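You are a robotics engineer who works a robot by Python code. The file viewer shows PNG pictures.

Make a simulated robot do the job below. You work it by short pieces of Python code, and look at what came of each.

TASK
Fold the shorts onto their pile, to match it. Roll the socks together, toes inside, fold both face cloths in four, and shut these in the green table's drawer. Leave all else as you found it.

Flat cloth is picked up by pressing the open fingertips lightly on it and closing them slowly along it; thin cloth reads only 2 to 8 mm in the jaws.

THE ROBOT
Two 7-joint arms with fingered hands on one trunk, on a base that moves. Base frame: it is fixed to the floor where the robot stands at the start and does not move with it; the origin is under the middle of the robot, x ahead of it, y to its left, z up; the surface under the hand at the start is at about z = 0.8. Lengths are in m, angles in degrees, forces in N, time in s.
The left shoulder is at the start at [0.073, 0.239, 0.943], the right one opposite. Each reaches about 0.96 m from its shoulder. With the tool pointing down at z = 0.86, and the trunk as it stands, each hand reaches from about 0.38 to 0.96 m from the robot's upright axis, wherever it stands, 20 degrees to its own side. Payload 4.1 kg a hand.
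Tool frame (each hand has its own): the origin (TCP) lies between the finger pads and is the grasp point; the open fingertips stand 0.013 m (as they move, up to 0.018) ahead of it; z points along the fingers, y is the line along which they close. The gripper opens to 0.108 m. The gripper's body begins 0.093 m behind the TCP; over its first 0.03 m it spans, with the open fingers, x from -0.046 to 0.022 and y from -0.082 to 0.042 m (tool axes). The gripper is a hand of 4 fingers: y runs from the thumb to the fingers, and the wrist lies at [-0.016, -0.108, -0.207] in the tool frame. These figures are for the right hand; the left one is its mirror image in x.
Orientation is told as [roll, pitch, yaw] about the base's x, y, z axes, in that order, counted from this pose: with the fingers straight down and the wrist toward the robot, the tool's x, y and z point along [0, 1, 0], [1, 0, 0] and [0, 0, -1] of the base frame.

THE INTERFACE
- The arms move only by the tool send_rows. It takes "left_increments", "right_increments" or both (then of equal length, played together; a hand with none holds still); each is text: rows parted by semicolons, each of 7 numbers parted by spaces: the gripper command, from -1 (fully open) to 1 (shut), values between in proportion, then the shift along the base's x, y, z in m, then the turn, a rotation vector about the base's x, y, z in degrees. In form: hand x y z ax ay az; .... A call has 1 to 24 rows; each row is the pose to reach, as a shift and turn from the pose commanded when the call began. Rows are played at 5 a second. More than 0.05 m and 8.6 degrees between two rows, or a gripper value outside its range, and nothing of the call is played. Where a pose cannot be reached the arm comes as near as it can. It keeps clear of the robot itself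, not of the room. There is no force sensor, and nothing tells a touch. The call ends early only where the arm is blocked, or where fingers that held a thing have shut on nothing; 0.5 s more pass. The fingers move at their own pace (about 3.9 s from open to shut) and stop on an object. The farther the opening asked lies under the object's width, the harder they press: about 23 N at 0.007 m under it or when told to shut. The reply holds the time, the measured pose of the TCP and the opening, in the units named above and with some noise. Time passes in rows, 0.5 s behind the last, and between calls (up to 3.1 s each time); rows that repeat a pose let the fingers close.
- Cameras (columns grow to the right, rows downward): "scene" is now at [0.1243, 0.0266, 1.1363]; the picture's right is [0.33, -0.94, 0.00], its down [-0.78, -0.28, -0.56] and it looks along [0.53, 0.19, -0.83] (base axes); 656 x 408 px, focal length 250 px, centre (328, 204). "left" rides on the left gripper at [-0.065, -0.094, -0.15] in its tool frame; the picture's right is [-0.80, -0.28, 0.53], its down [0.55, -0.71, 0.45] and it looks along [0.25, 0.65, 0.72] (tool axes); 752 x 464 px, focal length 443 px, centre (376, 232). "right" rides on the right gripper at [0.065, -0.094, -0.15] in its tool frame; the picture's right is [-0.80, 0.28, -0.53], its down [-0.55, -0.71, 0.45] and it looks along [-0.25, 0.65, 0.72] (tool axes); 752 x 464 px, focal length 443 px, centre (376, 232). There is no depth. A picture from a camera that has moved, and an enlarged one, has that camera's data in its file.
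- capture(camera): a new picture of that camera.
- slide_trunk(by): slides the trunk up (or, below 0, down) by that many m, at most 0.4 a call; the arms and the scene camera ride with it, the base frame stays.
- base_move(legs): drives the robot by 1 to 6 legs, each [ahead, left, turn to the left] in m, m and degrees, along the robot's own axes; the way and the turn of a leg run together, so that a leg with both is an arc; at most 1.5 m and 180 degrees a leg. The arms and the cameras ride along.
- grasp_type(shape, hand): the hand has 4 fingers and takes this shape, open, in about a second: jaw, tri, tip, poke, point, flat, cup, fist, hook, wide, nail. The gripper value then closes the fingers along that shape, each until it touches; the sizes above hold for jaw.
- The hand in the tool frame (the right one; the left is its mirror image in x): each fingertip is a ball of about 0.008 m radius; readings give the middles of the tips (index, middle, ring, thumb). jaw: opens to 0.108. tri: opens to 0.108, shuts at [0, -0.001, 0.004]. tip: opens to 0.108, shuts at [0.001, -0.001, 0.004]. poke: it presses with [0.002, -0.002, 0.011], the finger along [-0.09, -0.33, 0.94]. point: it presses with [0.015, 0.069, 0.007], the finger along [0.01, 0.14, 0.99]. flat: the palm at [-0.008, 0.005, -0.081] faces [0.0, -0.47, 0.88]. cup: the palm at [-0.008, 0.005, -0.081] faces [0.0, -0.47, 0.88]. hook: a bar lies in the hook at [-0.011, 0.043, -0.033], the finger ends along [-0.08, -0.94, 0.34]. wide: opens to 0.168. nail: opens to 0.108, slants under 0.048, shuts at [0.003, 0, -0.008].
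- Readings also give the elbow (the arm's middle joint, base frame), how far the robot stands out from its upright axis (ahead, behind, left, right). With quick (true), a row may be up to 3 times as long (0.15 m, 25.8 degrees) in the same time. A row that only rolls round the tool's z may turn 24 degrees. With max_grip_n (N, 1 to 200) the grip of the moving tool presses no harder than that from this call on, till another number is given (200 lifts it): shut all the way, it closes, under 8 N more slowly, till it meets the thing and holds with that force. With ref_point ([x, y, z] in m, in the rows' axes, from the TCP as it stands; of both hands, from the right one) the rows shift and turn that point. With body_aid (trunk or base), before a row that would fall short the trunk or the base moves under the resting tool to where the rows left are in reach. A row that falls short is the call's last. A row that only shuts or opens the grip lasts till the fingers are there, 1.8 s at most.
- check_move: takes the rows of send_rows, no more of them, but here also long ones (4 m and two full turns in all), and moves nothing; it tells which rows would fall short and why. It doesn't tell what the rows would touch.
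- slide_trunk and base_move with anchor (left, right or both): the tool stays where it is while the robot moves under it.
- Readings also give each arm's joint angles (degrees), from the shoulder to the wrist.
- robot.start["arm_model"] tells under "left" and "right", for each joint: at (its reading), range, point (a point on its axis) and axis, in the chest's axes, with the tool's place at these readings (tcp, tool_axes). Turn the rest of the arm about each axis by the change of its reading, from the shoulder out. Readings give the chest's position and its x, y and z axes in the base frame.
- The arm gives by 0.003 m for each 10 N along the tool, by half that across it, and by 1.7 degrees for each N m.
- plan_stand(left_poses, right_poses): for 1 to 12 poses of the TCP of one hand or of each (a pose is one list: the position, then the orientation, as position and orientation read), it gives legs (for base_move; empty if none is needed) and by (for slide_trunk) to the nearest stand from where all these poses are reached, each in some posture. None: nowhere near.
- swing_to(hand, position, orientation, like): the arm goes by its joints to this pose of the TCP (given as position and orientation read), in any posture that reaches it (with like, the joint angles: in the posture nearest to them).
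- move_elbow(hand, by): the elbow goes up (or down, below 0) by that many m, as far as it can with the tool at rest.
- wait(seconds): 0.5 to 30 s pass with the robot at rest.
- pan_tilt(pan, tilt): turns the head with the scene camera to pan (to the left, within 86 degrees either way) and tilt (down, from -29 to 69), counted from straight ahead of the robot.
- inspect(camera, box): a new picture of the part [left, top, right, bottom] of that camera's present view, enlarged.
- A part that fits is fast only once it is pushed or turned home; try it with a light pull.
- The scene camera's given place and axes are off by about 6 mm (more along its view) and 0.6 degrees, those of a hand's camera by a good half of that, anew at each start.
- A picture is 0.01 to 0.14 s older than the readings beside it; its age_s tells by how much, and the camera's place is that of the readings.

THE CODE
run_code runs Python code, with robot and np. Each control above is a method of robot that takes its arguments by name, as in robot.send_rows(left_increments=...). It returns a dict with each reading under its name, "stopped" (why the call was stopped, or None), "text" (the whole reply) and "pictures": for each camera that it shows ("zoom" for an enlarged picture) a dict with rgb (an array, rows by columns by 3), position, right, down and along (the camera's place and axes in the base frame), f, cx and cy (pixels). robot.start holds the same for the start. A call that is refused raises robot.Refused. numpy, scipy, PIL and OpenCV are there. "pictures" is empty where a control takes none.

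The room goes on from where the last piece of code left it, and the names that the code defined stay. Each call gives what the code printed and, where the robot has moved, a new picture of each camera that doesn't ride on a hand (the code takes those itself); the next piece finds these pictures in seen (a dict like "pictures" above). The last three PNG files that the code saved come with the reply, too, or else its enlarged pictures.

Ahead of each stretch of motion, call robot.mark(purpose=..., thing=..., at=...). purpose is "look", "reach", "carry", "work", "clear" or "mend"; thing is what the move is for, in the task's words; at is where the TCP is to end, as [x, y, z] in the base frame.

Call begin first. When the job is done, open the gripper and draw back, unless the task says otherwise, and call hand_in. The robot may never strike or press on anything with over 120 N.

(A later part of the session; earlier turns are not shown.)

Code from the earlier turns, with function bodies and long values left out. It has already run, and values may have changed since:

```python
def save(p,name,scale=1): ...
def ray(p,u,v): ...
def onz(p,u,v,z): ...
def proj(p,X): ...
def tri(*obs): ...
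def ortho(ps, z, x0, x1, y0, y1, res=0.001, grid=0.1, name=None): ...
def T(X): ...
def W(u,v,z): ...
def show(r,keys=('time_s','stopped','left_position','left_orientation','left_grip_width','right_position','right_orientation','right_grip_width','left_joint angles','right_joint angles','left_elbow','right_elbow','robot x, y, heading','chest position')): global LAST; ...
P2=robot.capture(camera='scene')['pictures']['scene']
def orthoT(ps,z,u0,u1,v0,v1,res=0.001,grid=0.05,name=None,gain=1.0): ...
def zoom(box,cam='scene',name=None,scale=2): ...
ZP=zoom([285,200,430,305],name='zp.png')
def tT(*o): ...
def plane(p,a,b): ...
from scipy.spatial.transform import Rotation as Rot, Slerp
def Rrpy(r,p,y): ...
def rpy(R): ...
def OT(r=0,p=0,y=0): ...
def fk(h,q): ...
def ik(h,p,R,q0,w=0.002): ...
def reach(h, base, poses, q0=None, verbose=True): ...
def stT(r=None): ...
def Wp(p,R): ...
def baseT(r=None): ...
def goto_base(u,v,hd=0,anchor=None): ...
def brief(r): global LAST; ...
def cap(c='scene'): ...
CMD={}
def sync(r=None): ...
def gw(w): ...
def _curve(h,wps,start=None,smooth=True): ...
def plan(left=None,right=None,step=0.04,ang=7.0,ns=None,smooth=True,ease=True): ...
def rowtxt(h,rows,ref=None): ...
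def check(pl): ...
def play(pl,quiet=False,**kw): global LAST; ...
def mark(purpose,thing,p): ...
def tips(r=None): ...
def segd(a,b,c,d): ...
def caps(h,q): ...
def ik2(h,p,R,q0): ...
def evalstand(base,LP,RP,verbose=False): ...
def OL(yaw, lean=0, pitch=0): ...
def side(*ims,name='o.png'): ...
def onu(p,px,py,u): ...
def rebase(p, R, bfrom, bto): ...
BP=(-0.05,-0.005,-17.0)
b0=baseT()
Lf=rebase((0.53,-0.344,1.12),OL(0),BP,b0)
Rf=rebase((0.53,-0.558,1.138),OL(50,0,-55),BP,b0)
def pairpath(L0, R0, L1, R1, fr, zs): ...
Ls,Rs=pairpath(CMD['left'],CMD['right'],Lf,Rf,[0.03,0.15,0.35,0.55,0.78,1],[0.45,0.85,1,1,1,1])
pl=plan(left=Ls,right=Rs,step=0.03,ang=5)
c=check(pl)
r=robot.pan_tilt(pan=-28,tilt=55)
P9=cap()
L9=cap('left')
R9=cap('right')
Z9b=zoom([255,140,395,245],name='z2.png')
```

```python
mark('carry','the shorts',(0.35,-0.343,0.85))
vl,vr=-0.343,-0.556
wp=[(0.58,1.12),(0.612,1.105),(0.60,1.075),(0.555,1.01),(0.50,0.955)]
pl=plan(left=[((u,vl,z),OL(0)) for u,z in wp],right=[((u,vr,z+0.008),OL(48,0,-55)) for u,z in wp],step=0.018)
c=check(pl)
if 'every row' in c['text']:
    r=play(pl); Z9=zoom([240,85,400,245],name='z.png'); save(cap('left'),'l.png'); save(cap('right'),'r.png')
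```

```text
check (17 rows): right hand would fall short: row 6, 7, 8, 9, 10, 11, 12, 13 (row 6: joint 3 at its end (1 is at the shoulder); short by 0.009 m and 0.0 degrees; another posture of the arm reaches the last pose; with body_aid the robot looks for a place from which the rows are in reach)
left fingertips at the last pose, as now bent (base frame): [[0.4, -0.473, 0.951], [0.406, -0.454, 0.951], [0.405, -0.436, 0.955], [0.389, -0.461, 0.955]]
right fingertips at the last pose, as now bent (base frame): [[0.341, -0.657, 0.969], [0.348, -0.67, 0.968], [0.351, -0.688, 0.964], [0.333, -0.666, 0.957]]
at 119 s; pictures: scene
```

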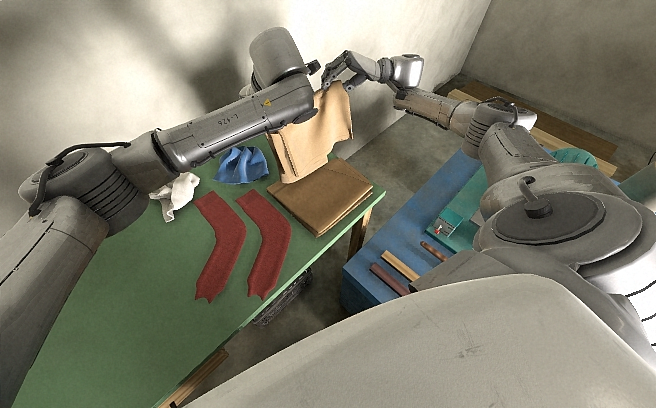

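```python
wp=[(0.57,1.12),(0.607,1.105),(0.595,1.075),(0.555,1.01),(0.50,0.955)]
for ys,pt in (([42,36,36,38,42],-58),([38,28,28,32,40],-60),([35,22,22,26,36],-62)):
    pl=plan(left=[((u,vl,z),OL(0)) for u,z in wp],right=[((u,vr,z+0.008),OL(y,0,pt)) for (u,z),y in zip(wp,ys)],step=0.018)
    c=check(pl)
    if 'every row' in c['text']: break
if 'every row' in c['text']:
    r=play(pl); Z9=zoom([240,85,400,245],name='z.png'); save(cap('left'),'l.png'); save(cap('right'),'r.png')
```

```text
check (16 rows): every row is in reach
left fingertips at the last pose, as now bent (base frame): [[0.4, -0.473, 0.951], [0.406, -0.454, 0.951], [0.405, -0.436, 0.955], [0.389, -0.461, 0.955]]
right fingertips at the last pose, as now bent (base frame): [[0.342, -0.657, 0.969], [0.348, -0.671, 0.968], [0.349, -0.69, 0.964], [0.334, -0.666, 0.957]]
t 122.8 stopped None base [ -0.056   0.003 -17.8  ] chest z 1.3405
  left [ 0.4992 -0.3427  0.9564] [ 0.  -0.2 -0.1] w 0.0068 q [ 69.   3. -82.  78.  32. -92. 109.] elb [0.4  0.02 1.2 ]
  right [ 0.5003 -0.5559  0.9625] [  0.2 -57.8  42. ] w 0.0 q [ 36.  42. -50.  31.  -0.  78.  54.] elb [ 0.09 -0.53  1.12]
  err {'left': array([-0.0008,  0.0003,  0.0014]), 'right': array([ 0.0003,  0.0001, -0.0005])}
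at 123 s; pictures: scene, z.png, l.png, r.png
```

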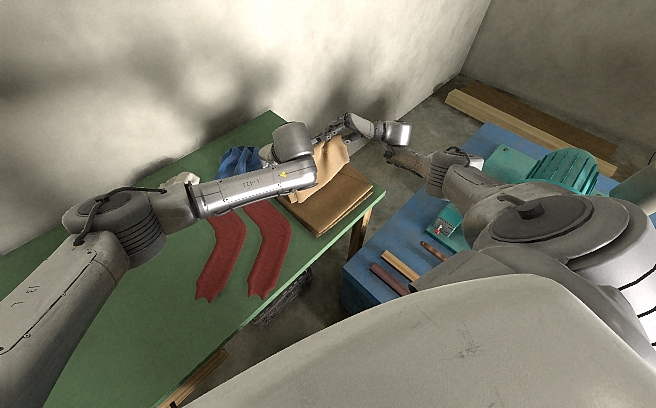

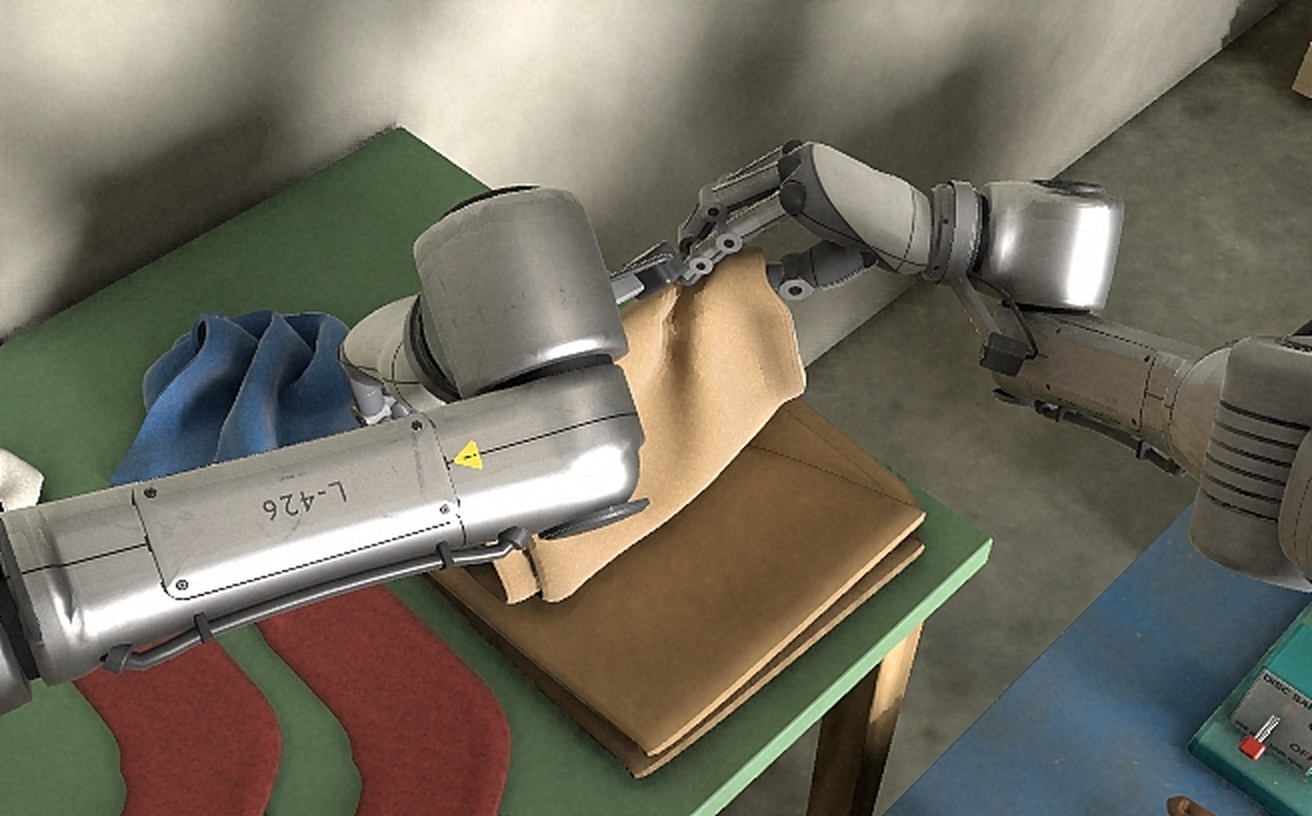

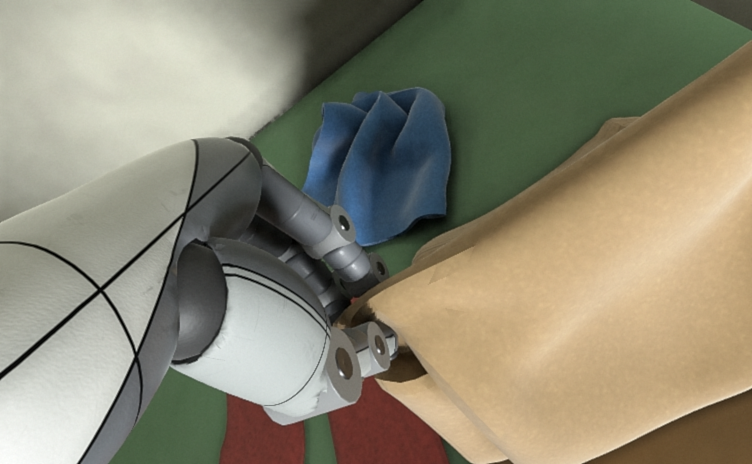

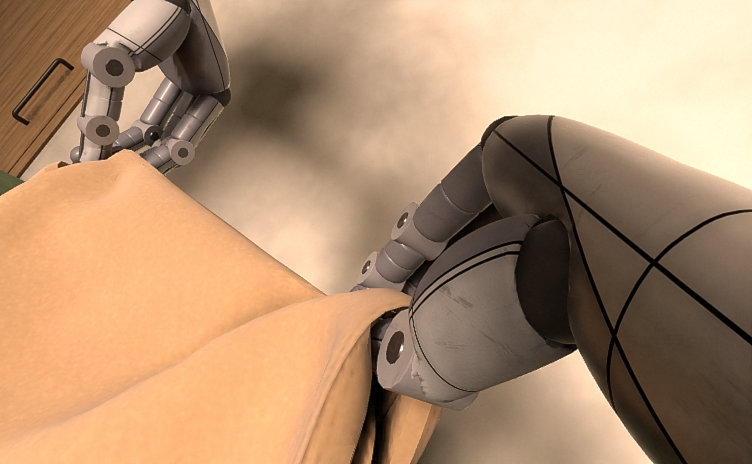

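```python
Lx=cap('left'); print(T(onz(Lx,608,119,0.835)),T(onz(Lx,425,247,0.84)))
wp=[(0.44,0.91),(0.385,0.877),(0.355,0.858)]
for ys in ([48,52,55],[45,48,50]):
    pl=plan(left=[((u,vl,z),OL(0,0,p)) for (u,z),p in zip(wp,(-8,-18,-25))],right=[((u-0.004,vr,z+0.01),OL(y,0,-57)) for (u,z),y in zip(wp,ys)],step=0.018)
    c=check(pl)
    if 'every row' in c['text']: break
if 'every row' in c['text']:
    r=play(pl); Z9=zoom([250,130,410,260],name='z.png'); save(cap('left'),'l.png'); side(orthoT(Z9,0.835,0.25,0.7,-0.7,-0.25,res=0.0007),orthoT(ZP,0.82,0.25,0.7,-0.7,-0.25,res=0.0007))
```

```text
[ 0.6146 -0.5033  0.835 ] [ 0.6056 -0.3479  0.84  ]
check (10 rows): right hand would fall short: row 10 (row 10: joint 3 at its end (1 is at the shoulder); short by 0.018 m and 2.0 degrees; the last pose is in reach with the trunk moved by -0.1 m; with body_aid the robot looks for a place from which the rows are in reach)
left fingertips at the last pose, as now bent (base frame): [[0.261, -0.434, 0.859], [0.267, -0.415, 0.86], [0.265, -0.397, 0.861], [0.249, -0.423, 0.857]]
right fingertips at the last pose, as now bent (base frame): [[0.195, -0.616, 0.874], [0.205, -0.629, 0.873], [0.21, -0.647, 0.869], [0.19, -0.627, 0.862]]
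check (10 rows): every row is in reach
left fingertips at the last pose, as now bent (base frame): [[0.261, -0.434, 0.859], [0.267, -0.415, 0.86], [0.265, -0.397, 0.861], [0.249, -0.423, 0.857]]
right fingertips at the last pose, as now bent (base frame): [[0.196, -0.617, 0.874], [0.205, -0.63, 0.873], [0.208, -0.648, 0.869], [0.19, -0.627, 0.862]]
t 125.7 stopped None base [ -0.056   0.003 -17.8  ] chest z 1.342
  left [ 0.354  -0.3424  0.8601] [ -0.2 -25.2  -0.1] w 0.0068 q [  56.  -13. -107.   70.    9. -106.  130.] elb [ 0.3  -0.03  1.11]
  right [ 0.3521 -0.5559  0.8673] [ -0.1 -57.3  50.2] w 0.0 q [ 30.  39. -69.  12.  11. 103.  43.] elb [ 0.07 -0.5   1.08]
  err {'left': array([-0.001 ,  0.0006,  0.0021]), 'right': array([ 0.0011,  0.0001, -0.0007])}
at 126 s; pictures: scene, z.png, l.png, o.png
```

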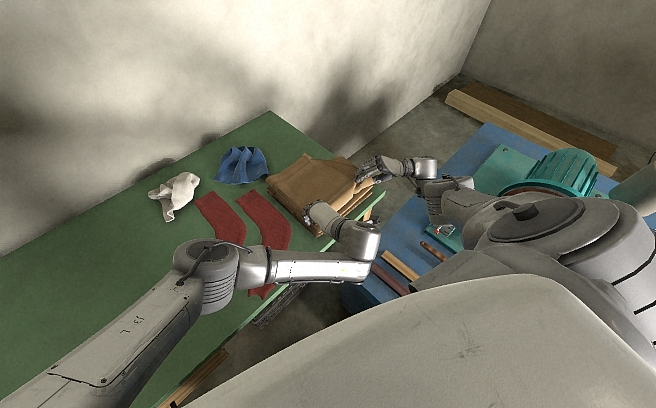

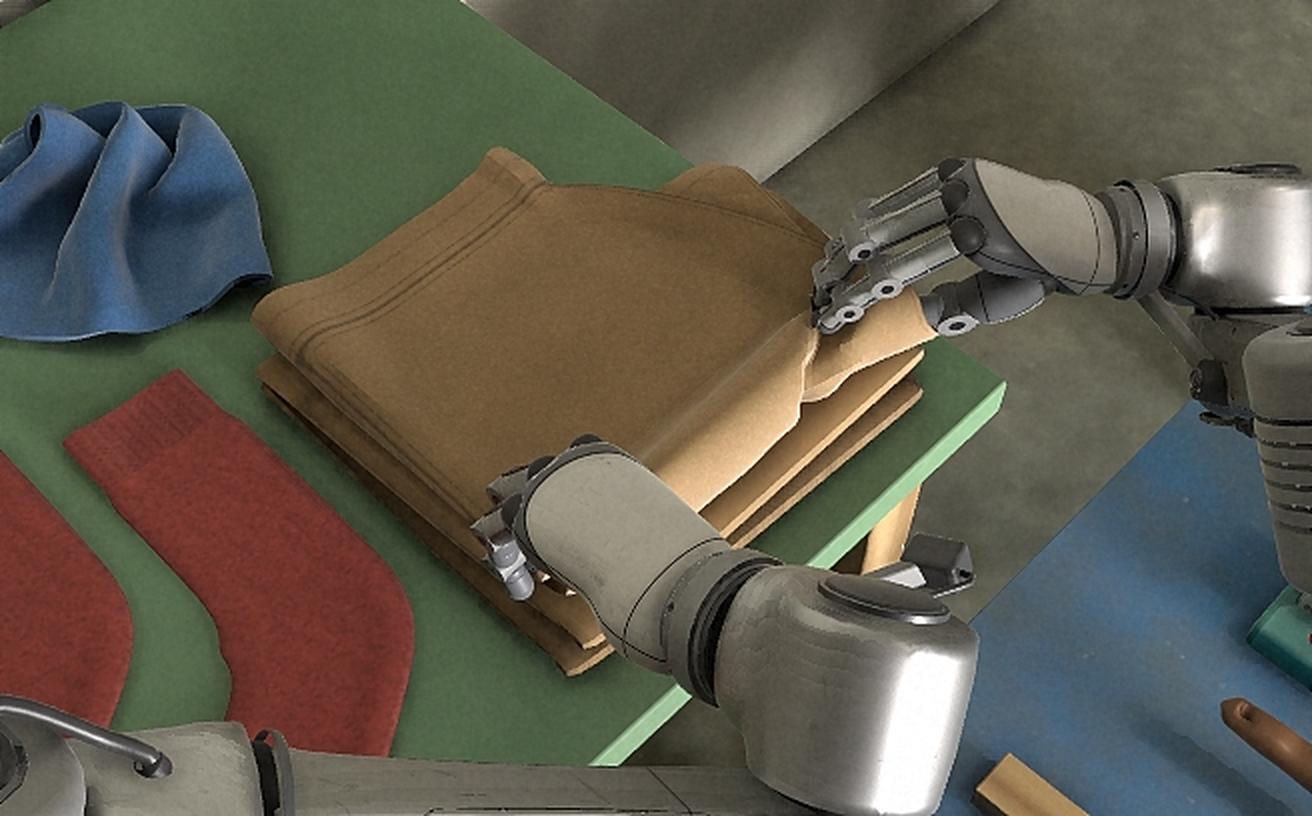

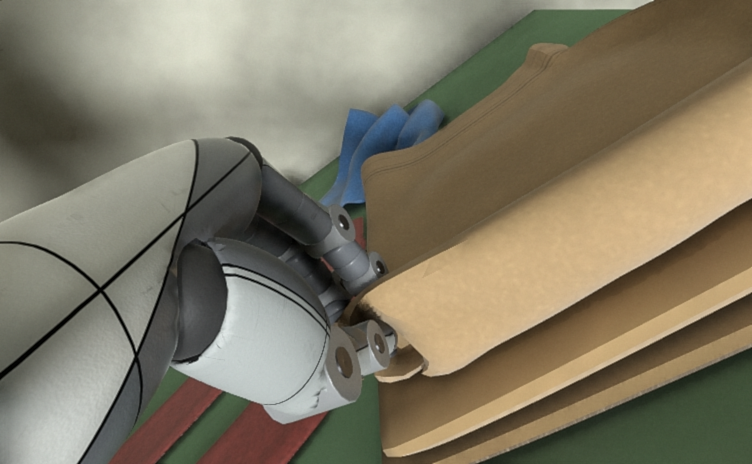

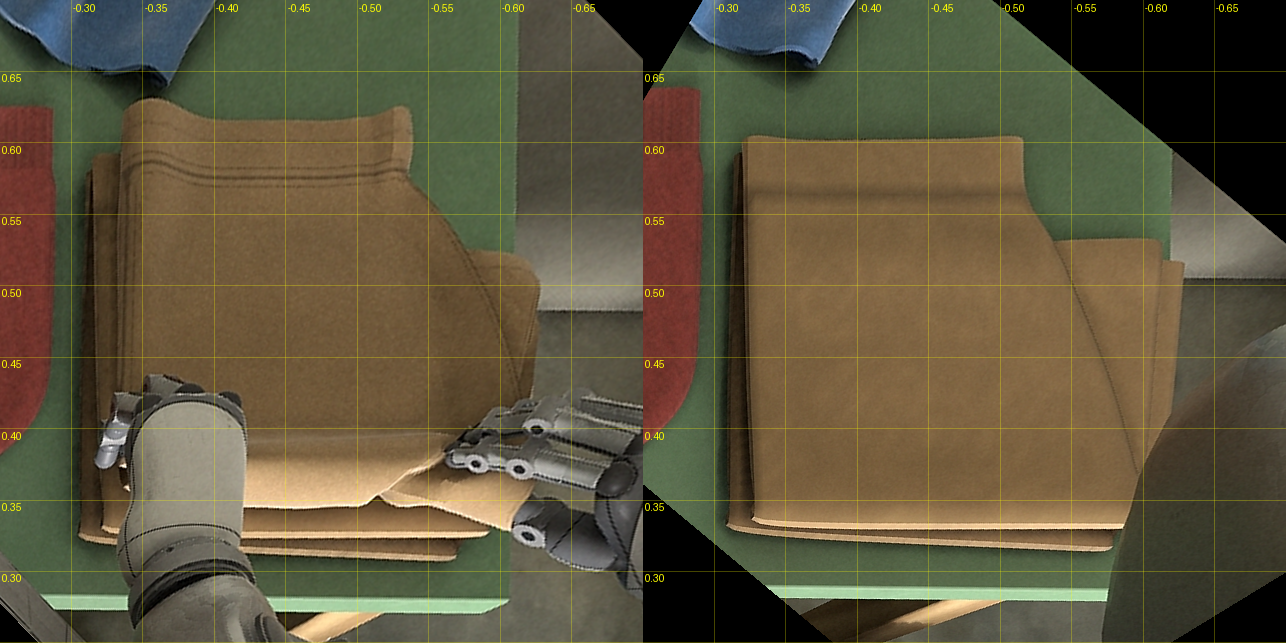

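```python
pl=plan(left=[((0.342,-0.332,0.853),OL(0,0,-25))],right=[((0.340,-0.546,0.863),OL(50,0,-57))],step=0.007)
c=check(pl)
if 'every row' in c['text']:
    r=play(pl); Z9=zoom([250,130,410,260],name='z.png'); side(orthoT(Z9,0.835,0.25,0.7,-0.7,-0.25,res=0.0007),orthoT(ZP,0.82,0.25,0.7,-0.7,-0.25,res=0.0007))
    for e in [((0.31,-0.60,0.882),OL(45,0,-57)),((0.315,-0.605,0.885),OL(38,0,-57)),((0.32,-0.61,0.885),OL(30,0,-57))]:
        c=check(plan(right=[((0.345,-0.54,0.873),None,gw(0.025)),e]))
```

```text
check (3 rows): every row is in reach
left fingertips at the last pose, as now bent (base frame): [[0.252, -0.421, 0.855], [0.258, -0.401, 0.855], [0.255, -0.383, 0.856], [0.24, -0.409, 0.852]]
right fingertips at the last pose, as now bent (base frame): [[0.189, -0.605, 0.869], [0.197, -0.617, 0.868], [0.2, -0.636, 0.864], [0.182, -0.614, 0.857]]
t 127.0 stopped None base [ -0.056   0.003 -17.8  ] chest z 1.3416
  left [ 0.3416 -0.332   0.8543] [ -0.2 -25.2  -0.1] w 0.0068 q [  52.  -13. -106.   71.    4. -108.  129.] elb [ 0.29 -0.02  1.1 ]
  right [ 0.34   -0.5456  0.8636] [  0.1 -57.1  50.1] w 0.0 q [ 24.  44. -57.  28.   1.  95.  43.] elb [ 0.02 -0.52  1.09]
  err {'left': array([-0.0004, -0.    ,  0.0013]), 'right': array([0.    , 0.0004, 0.0006])}
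check (3 rows): every row is in reach
right fingertips at the last pose, as now bent (base frame): [[0.146, -0.649, 0.888], [0.153, -0.663, 0.887], [0.155, -0.681, 0.883], [0.139, -0.658, 0.876]]
check (3 rows): every row is in reach
right fingertips at the last pose, as now bent (base frame): [[0.151, -0.656, 0.891], [0.156, -0.67, 0.89], [0.156, -0.689, 0.886], [0.142, -0.664, 0.879]]
check (4 rows): every row is in reach
right fingertips at the last pose, as now bent (base frame): [[0.155, -0.663, 0.891], [0.159, -0.678, 0.89], [0.156, -0.696, 0.886], [0.146, -0.67, 0.879]]
at 127 s; pictures: scene, z.png, o.png
```

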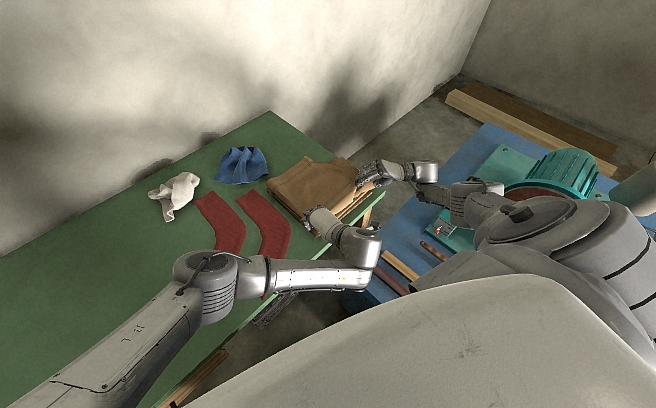

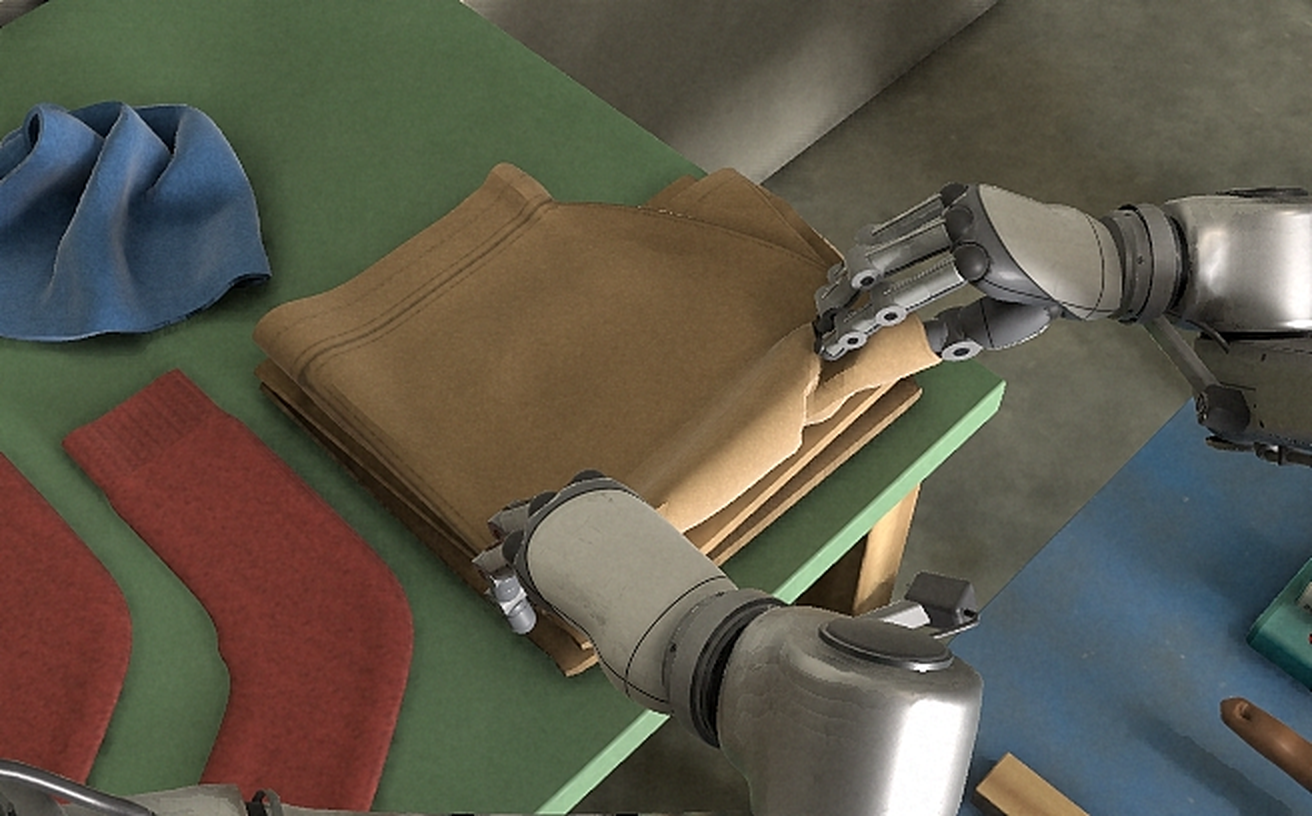

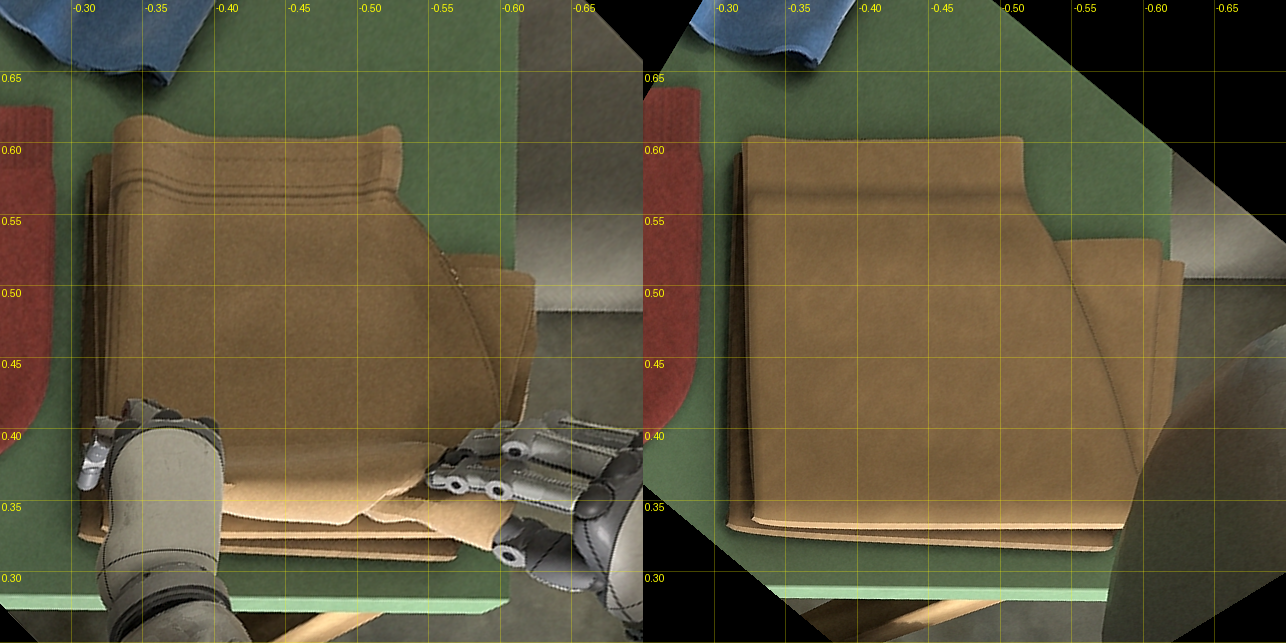

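```python
mark('clear','the shorts',(0.29,-0.63,0.90))
pl=plan(right=[((0.345,-0.54,0.872),None,gw(0.025)),((0.33,-0.58,0.876),OL(46,0,-57),gw(0.03)),((0.305,-0.625,0.885),OL(38,0,-57),gw(0.03)),((0.29,-0.635,0.91),OL(34,0,-57),gw(0.03))],ns=[6,4,4,2])
c=check(pl)
if 'every row' in c['text']:
    r=play(pl); zoom([250,130,410,260],name='z0.png')
    pl=plan(left=[((0.342,-0.332,0.857),None,gw(0.03)),((0.338,-0.328,0.875),None,gw(0.04)),((0.36,-0.29,0.92),OL(-5,0,-20),gw(0.05)),((0.44,-0.15,0.96),OL(-20,0,-10),gw(0.06))],ns=[7,2,0,0])
    c=check(pl)
    if 'every row' in c['text']:
        r=play(pl); Z9=zoom([250,130,410,260],name='z.png'); side(orthoT(Z9,0.835,0.25,0.7,-0.7,-0.25,res=0.0007),orthoT(ZP,0.82,0.25,0.7,-0.7,-0.25,res=0.0007))
```

```text
check (16 rows): every row is in reach
right fingertips at the last pose, as now bent (base frame): [[0.119, -0.679, 0.916], [0.124, -0.693, 0.915], [0.122, -0.712, 0.911], [0.11, -0.687, 0.904]]
t 131.0 stopped None base [ -0.056   0.003 -17.8  ] chest z 1.3409
  left [ 0.3419 -0.3311  0.8539] [ -0.1 -25.   -0.1] w 0.0062 q [  52.  -12. -106.   72.    4. -108.  129.] elb [ 0.29 -0.02  1.09]
  right [ 0.2894 -0.635   0.91  ] [  0.2 -57.   33.9] w 0.0304 q [ 10.  57. -44.  48.   9.  81.  44.] elb [-0.08 -0.56  1.12]
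  err {'right': array([-0.0006, -0.    , -0.    ])}
check (15 rows): every row is in reach
left fingertips at the last pose, as now bent (base frame): [[0.39, -0.273, 0.959], [0.401, -0.257, 0.959], [0.406, -0.239, 0.961], [0.383, -0.259, 0.96]]
t 135.9 stopped None base [ -0.056   0.003 -17.8  ] chest z 1.3413
  left [ 0.4397 -0.1464  0.9599] [ -0.   -9.9 -19.9] w 0.0573 q [ 59.  34. -96. 124.   7. -94. 110.] elb [0.45 0.23 1.19]
  right [ 0.2891 -0.6348  0.9106] [  0.1 -57.1  34. ] w 0.0304 q [ 10.  57. -45.  47.   9.  81.  44.] elb [-0.08 -0.56  1.12]
  err {'left': array([-0.0003,  0.0036, -0.0001])}
at 136 s; pictures: scene, z0.png, z.png, o.png
```

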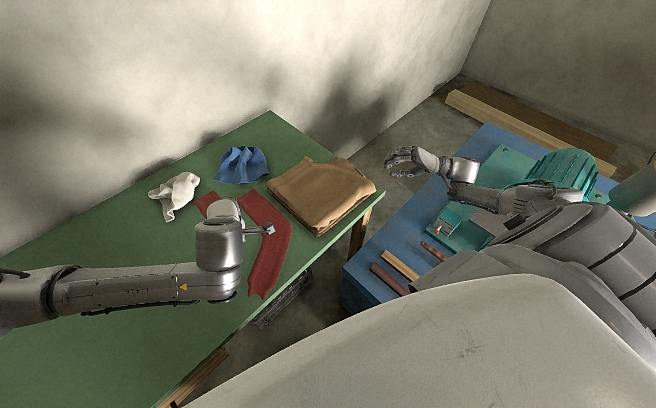

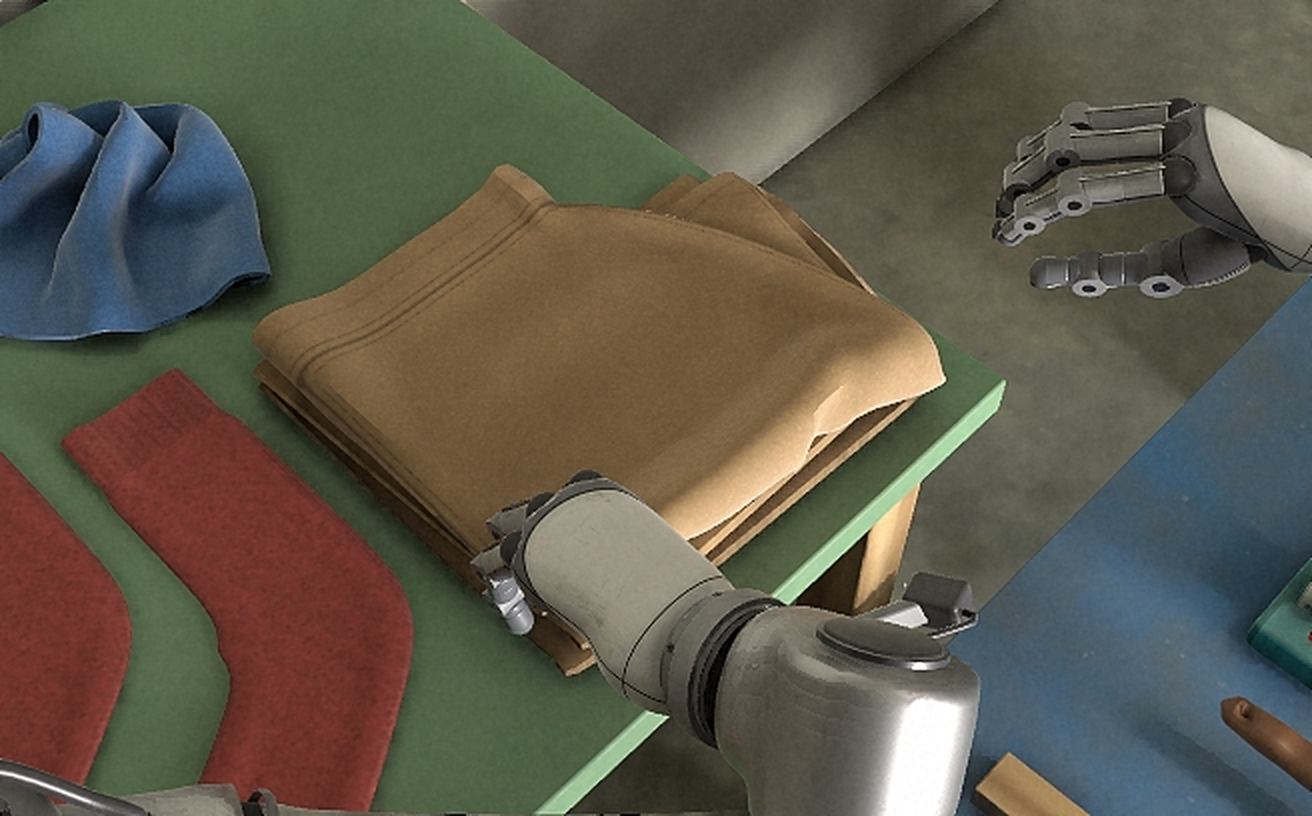

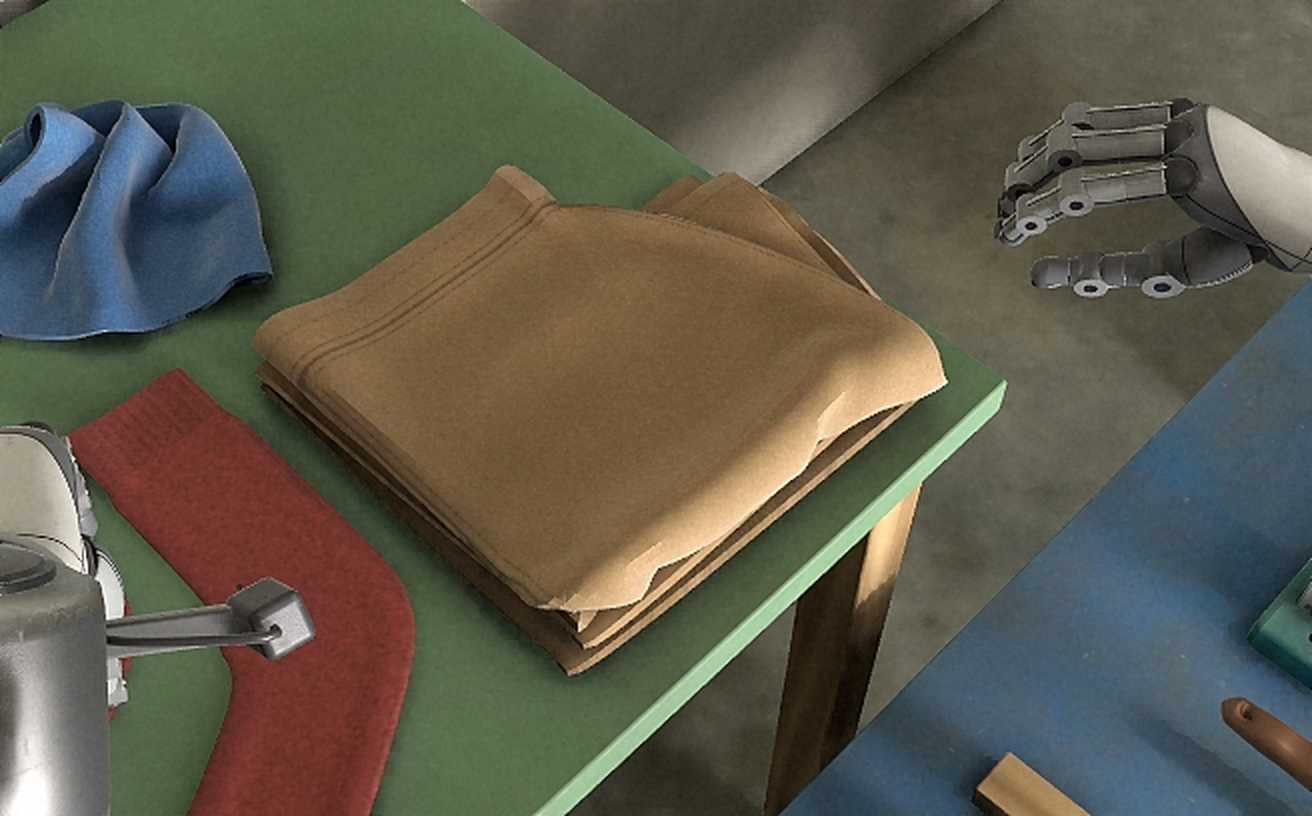

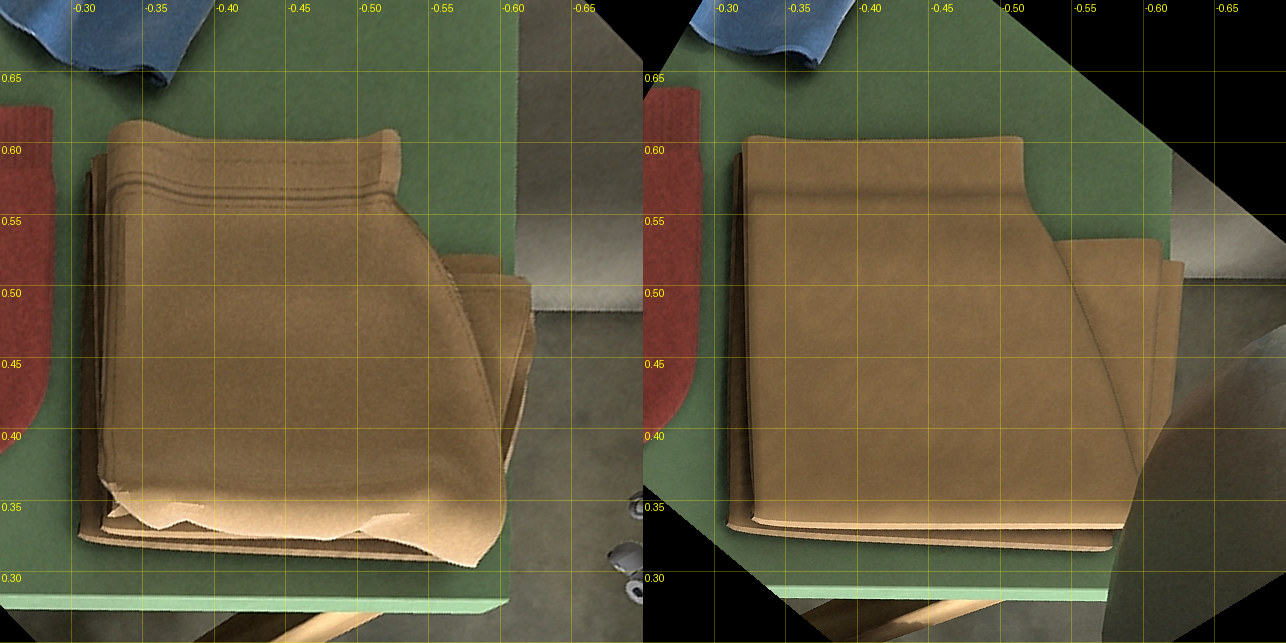

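```python
SH_done=Z9
a=orthoT(P9,0.806,0.28,0.95,-0.45,0.12,res=0.0008); b=orthoT(P2,0.806,0.28,0.95,-0.45,0.12,res=0.0008); side(a,b)
off=np.array([0.100,0.108,0]); A=np.array([0.353,-0.113,0.818]); B=np.array([0.608,-0.252,0.818])
LP=[(A,OL(-59)),(A+off*0.3+[0,0,0.12],OL(-59)),(A+off,OL(-59))]; RP=[(B,OL(0)),(B+off*0.3+[0,0,0.12],OL(0)),(B+off,OL(0))]
for b in [(-0.056,0.003,-17.8),(-0.1,0.1,-25),(-0.08,0.15,-25),(-0.05,0.2,-30)]:
    for cz in (1.34,1.27,1.2): print(b,cz,evalstand(b+(cz,),LP,RP))
```

```text
(-0.056, 0.003, -17.8) 1.34 (np.float64(0.0), np.float64(0.122), -5)
(-0.056, 0.003, -17.8) 1.27 (np.float64(0.0), np.float64(0.122), 3)
(-0.056, 0.003, -17.8) 1.2 (np.float64(0.01), np.float64(0.116), 1)
(-0.1, 0.1, -25) 1.34 (np.float64(0.068), np.float64(0.079), -4)
(-0.1, 0.1, -25) 1.27 (np.float64(0.036), np.float64(0.097), -4)
(-0.1, 0.1, -25) 1.2 (np.float64(0.012), np.float64(0.113), -4)
(-0.08, 0.15, -25) 1.34 (np.float64(0.049), np.float64(0.088), -4)
(-0.08, 0.15, -25) 1.27 (np.float64(0.018), np.float64(0.109), -4)
(-0.08, 0.15, -25) 1.2 (np.float64(0.0), np.float64(0.119), 6)
(-0.05, 0.2, -30) 1.34 (np.float64(0.047), np.float64(0.088), -4)
(-0.05, 0.2, -30) 1.27 (np.float64(0.016), np.float64(0.108), -4)
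(-0.05, 0.2, -30) 1.2 (np.float64(0.0), np.float64(0.106), 9)
at 136 s; pictures: o.png
```

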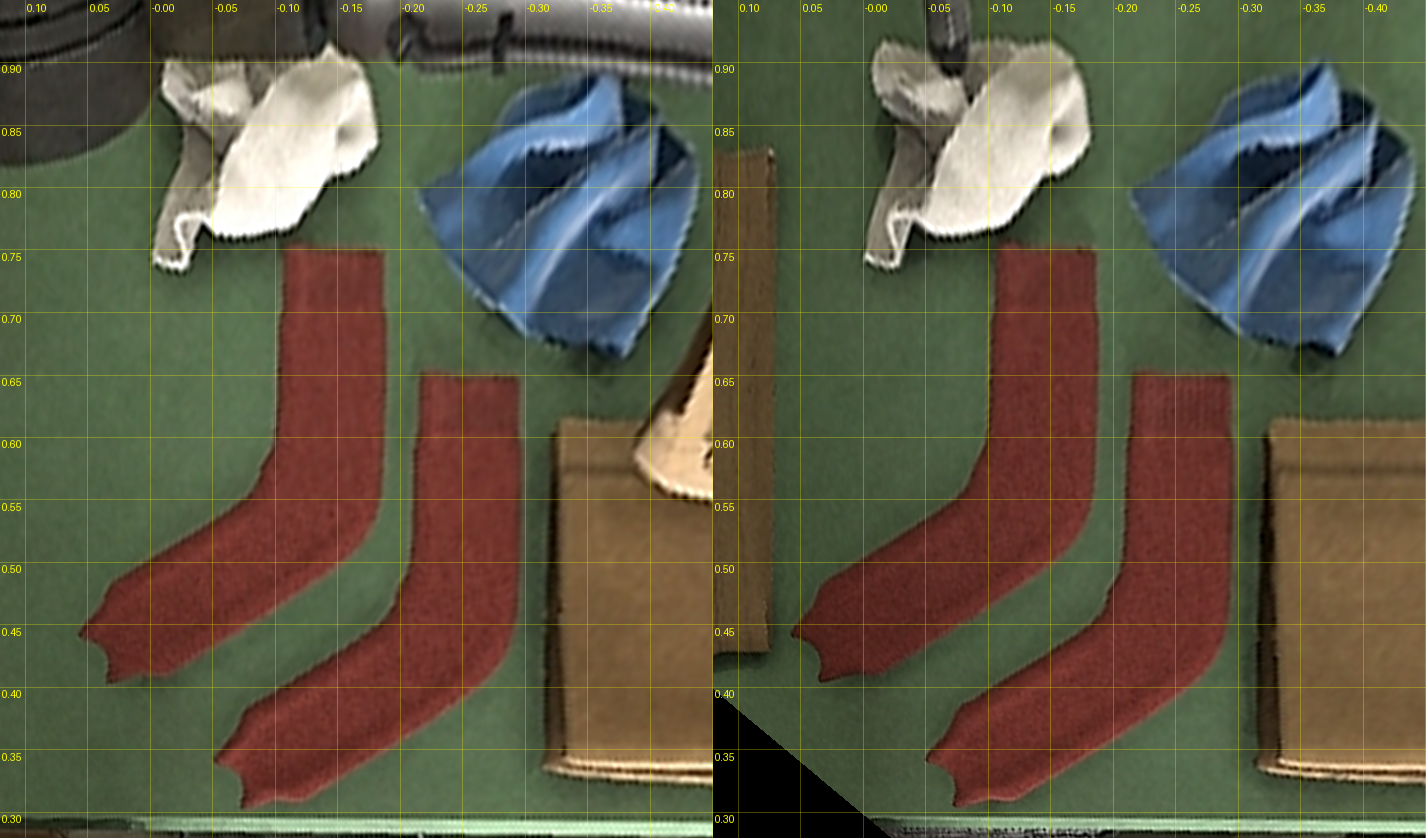

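```python
mark('reach','the socks',tuple(B))
g=gw(0.05)
pl=plan(left=[((0.42,-0.135,0.955),OL(-32,0,-6),g),((0.38,-0.12,0.945),OL(-48,0,-2),g),((A[0],A[1],0.935),OL(-59),g)],right=[((0.33,-0.60,0.99),OL(25,0,-42),g),((0.50,-0.40,0.99),OL(8,0,-14),g),((B[0],B[1],0.935),OL(0),g)])
c=check(pl)
if 'every row' in c['text']:
    r=play(pl)
    r=robot.slide_trunk(by=-0.07); brief(r); sync()
    Lx=cap('left');Rx=cap('right'); save(Lx,'l.png');save(Rx,'r.png')
    side(orthoT(Lx,0.806,0.28,0.8,-0.4,0.12,res=0.0008),orthoT(Rx,0.806,0.28,0.8,-0.4,0.12,res=0.0008))
```

```text
check (14 rows): every row is in reach
left fingertips at the last pose, as now bent (base frame): [[0.313, -0.238, 0.931], [0.331, -0.232, 0.931], [0.349, -0.228, 0.935], [0.305, -0.163, 0.932]]
right fingertips at the last pose, as now bent (base frame): [[0.544, -0.4, 0.932], [0.54, -0.417, 0.932], [0.535, -0.433, 0.936], [0.498, -0.396, 0.933]]
t 139.9 stopped None base [ -0.056   0.003 -17.8  ] chest z 1.3404
  left [ 0.3534 -0.1103  0.9355] [  0.1   0.  -58.8] w 0.049 q [  63.   44. -107.  133.    7.  -64.   87.] elb [0.46 0.28 1.23]
  right [ 0.6075 -0.2499  0.9362] [-0.1  0.   0.2] w 0.0493 q [ 64.  35. -84.  91.  33. -54.  71.] elb [ 0.24 -0.48  1.22]
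  err {'left': array([0.0004, 0.0027, 0.0005]), 'right': array([-0.0005,  0.0021,  0.0012])}
t 141.4 stopped None base [ -0.056   0.003 -17.8  ] chest z 1.2714
  left [ 0.3529 -0.1103  0.8658] [  0.    0.  -58.9] w 0.049 q [  63.   44. -107.  133.    6.  -64.   87.] elb [0.46 0.28 1.16]
  right [ 0.6072 -0.2503  0.8672] [-0.1 -0.1  0.2] w 0.0493 q [ 64.  35. -84.  91.  33. -54.  71.] elb [ 0.24 -0.48  1.15]
at 141 s; pictures: scene, l.png, r.png, o.png
```

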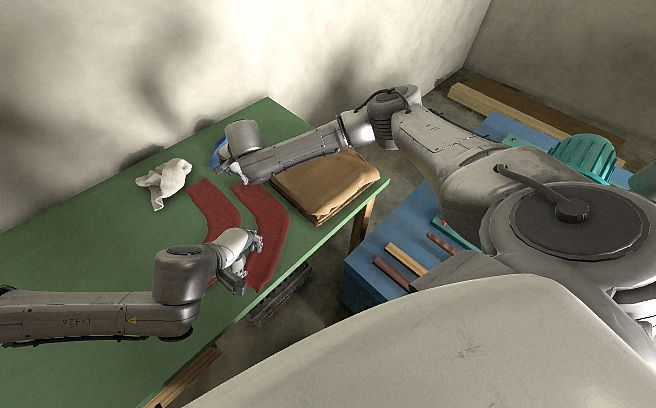

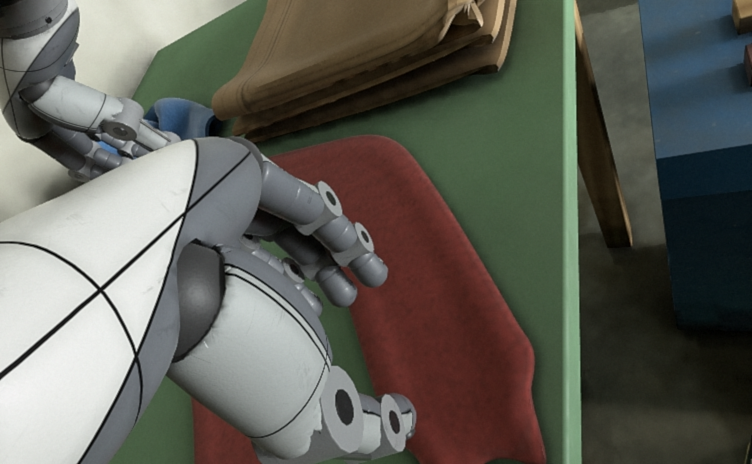

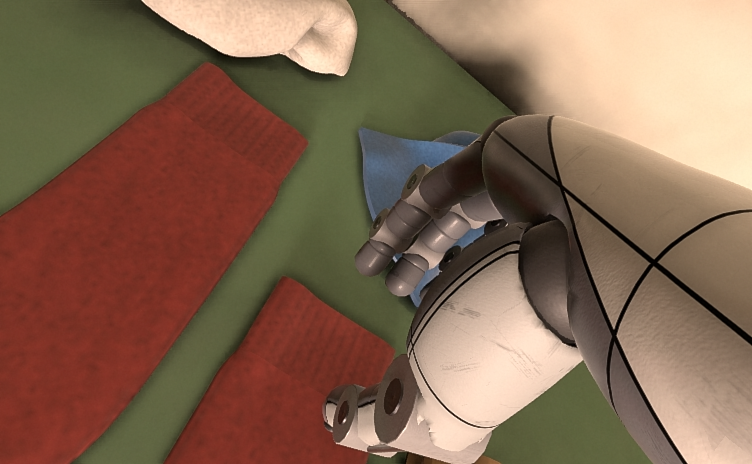

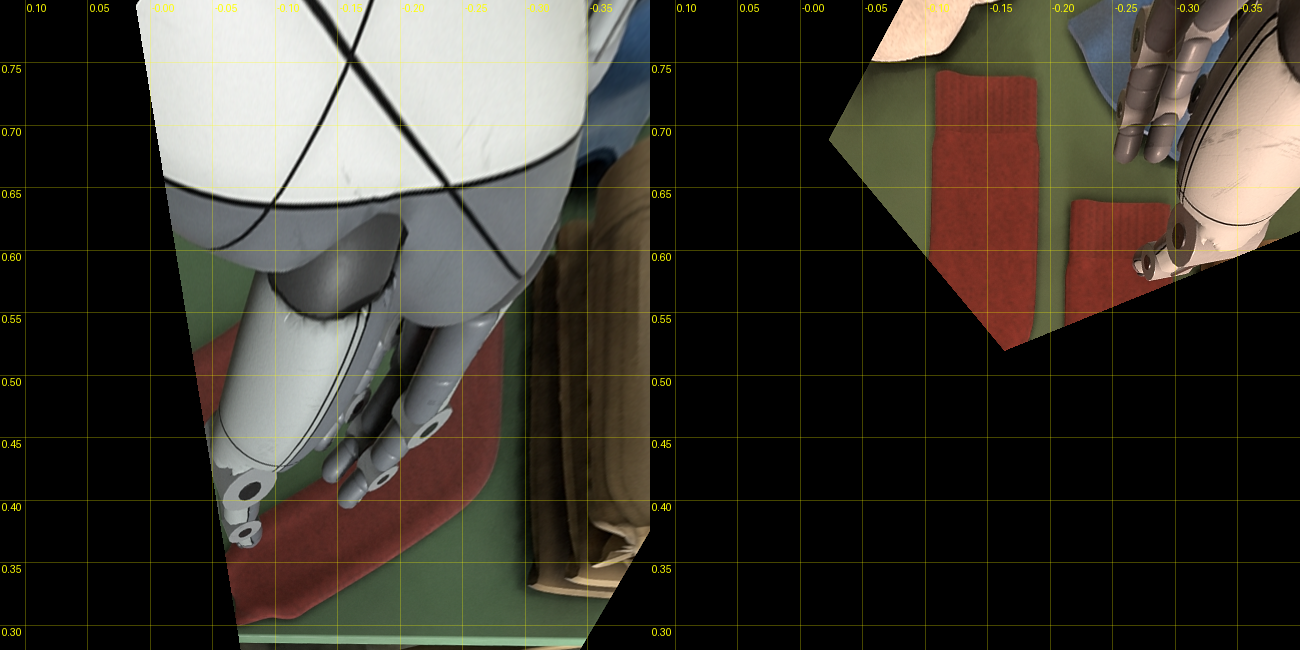

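```python
A=np.array([0.351,-0.112,0.815]); B=np.array([0.592,-0.255,0.815])
pl=plan(left=[(A+[0,0,0.012],OL(-59,0,-1)),(A,)],right=[(B+[0,0,0.012],OL(0,0,-1)),(B,)],step=[0.02,0.006])
r=play(pl); tips()
```

```text
t 142.9 stopped None base [ -0.056   0.003 -17.8  ] chest z 1.2709
  left [ 0.3506 -0.1116  0.8148] [ -0.3  -0.9 -58.8] w 0.0493 q [  57.   42. -108.  126.   -0.  -60.   88.] elb [0.44 0.28 1.12]
  right [ 0.5925 -0.255   0.8148] [ 0.2 -1.  -0.2] w 0.0493 q [ 58.  33. -85.  88.  26. -50.  73.] elb [ 0.22 -0.47  1.12]
  err {'left': array([-0.0004,  0.0004, -0.0002]), 'right': array([ 0.0005,  0.    , -0.0002])}
left tool [[-0.0091, 0.0329, 0.0052], [0.0091, 0.0326, 0.0035], [0.028, 0.0329, 0.0004], [0.0034, -0.0328, 0.0029]] 
   z [0.8022 0.8038 0.8068 0.8034]
right tool [[0.0088, 0.0325, 0.0047], [-0.0096, 0.0335, 0.0035], [-0.027, 0.0331, 0.0], [-0.0031, -0.0325, 0.0033]] 
   z [0.8027 0.8039 0.8073 0.8029]
at 143 s; pictures: scene
```

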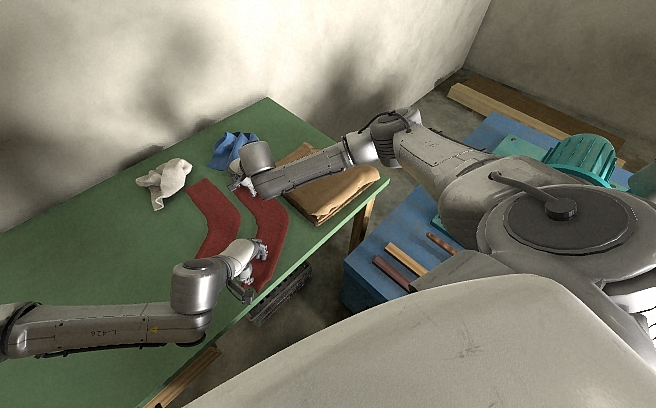

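```python
A[2]=B[2]=0.8115
pl=plan(left=[(A,),(A,None,gw(0.025)),(A,None,1.0),(None,None,1.0)],right=[(B,),(B,None,gw(0.025)),(B,None,1.0),(None,None,1.0)],ns=[2,3,4,1])
r=play(pl); tips()
mark('carry','the socks',tuple(B+off))
pl=plan(left=[(A+[0.004,0.005,0.05],)],right=[(B+[0.003,0.006,0.05],)],step=0.015)
r=play(pl); tips()
zoom([150,120,330,320],name='z.png'); save(cap('left'),'l.png');save(cap('right'),'r.png')
```

```text
t 146.0 stopped None base [ -0.056   0.003 -17.8  ] chest z 1.2709
  left [ 0.3506 -0.1126  0.813 ] [ -0.3  -1.1 -58.8] w 0.0096 q [  57.   42. -108.  126.   -0.  -60.   88.] elb [0.44 0.28 1.12]
  right [ 0.592  -0.2544  0.8127] [ 0.3 -1.1 -0.1] w 0.0065 q [ 58.  33. -85.  88.  26. -50.  73.] elb [ 0.22 -0.47  1.11]
  err {'left': array([-0.0004, -0.0006,  0.0015]), 'right': array([0.    , 0.0006, 0.0012])}
left tool [[-0.0089, 0.0111, 0.0036], [0.0101, 0.01, 0.0026], [0.028, 0.0082, -0.0004], [-0.0022, -0.0044, 0.0001]] 
   z [0.8017 0.8025 0.8054 0.8048]
right tool [[0.0084, 0.0104, 0.0036], [-0.0099, 0.0059, 0.0007], [-0.0271, 0.0087, 0.0014], [0.0031, 0.0021, -0.0012]] 
   z [0.8013 0.8041 0.8033 0.806 ]
!! time_s: 147.2
left_position: [0.3142, -0.1964, 0.8601]
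left_orientation: [-0.3, -0.9, -74.1]
left_grip_width: 0.0034
left_shape: jaw
left_fingertips: [[-0.0094, 0.0105, 0.0039], [0.0101, 0.0091, 0.0037], [0.0276, 0.0045, 0.0004], [-0.0013, -0.0025, 0.0014]]
left_joint angles: [61.6, 44.7, -107.0, 132.5, 4.1, -62.8, 87.4]
left_elbow: [0.514, 0.16, 1.158]
right_position: [0.5077, -0.3972, 0.86]
right_orientation: [0.2, -0.9, -15.5]
right_grip_width: 0.0
right_shape: jaw
right_fingertips: [[0.0093, 0.0066, 0.0056], [-0.0099, 0.0033, 0.0039], [-0.0273, 0.0033, -0.0005], [0.0024, -0.0022, 0.0011]]
right_joint angles: [61.7, 35.6, -83.7, 93.3, 29.6, -54.6, 73.3]
right_elbow: [0.092, -0.526, 1.143]
t 147.2 stopped stopped in row 4 (right hand): the held thing left the tool; the commanded pose is now the measured one base [ -0.056   0.003 -17.8  ] chest z 1.2705
  left [ 0.3549 -0.1065  0.8601] [ -0.3  -0.9 -58.8] w 0.0034 q [  62.   45. -107.  132.    4.  -63.   87.] elb [0.45 0.29 1.16]
  right [ 0.5945 -0.2492  0.86  ] [ 0.2 -0.9 -0.2] w 0.0 q [ 62.  36. -84.  93.  30. -55.  73.] elb [ 0.23 -0.48  1.14]
  err {'left': array([-0.0001,  0.0005, -0.0014]), 'right': array([-0.0005, -0.0002, -0.0015])}
left tool [[-0.0094, 0.0105, 0.0039], [0.0101, 0.0091, 0.0037], [0.0276, 0.0045, 0.0004], [-0.0013, -0.0025, 0.0014]] 
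   z [0.8484 0.8485 0.8516 0.8507]
right tool [[0.0093, 0.0066, 0.0056], [-0.0099, 0.0033, 0.0039], [-0.0273, 0.0033, -0.0005], [0.0024, -0.0022, 0.0011]] 
   z [0.8465 0.8481 0.8525 0.8509]
at 147 s; pictures: scene, z.png, l.png, r.png
```

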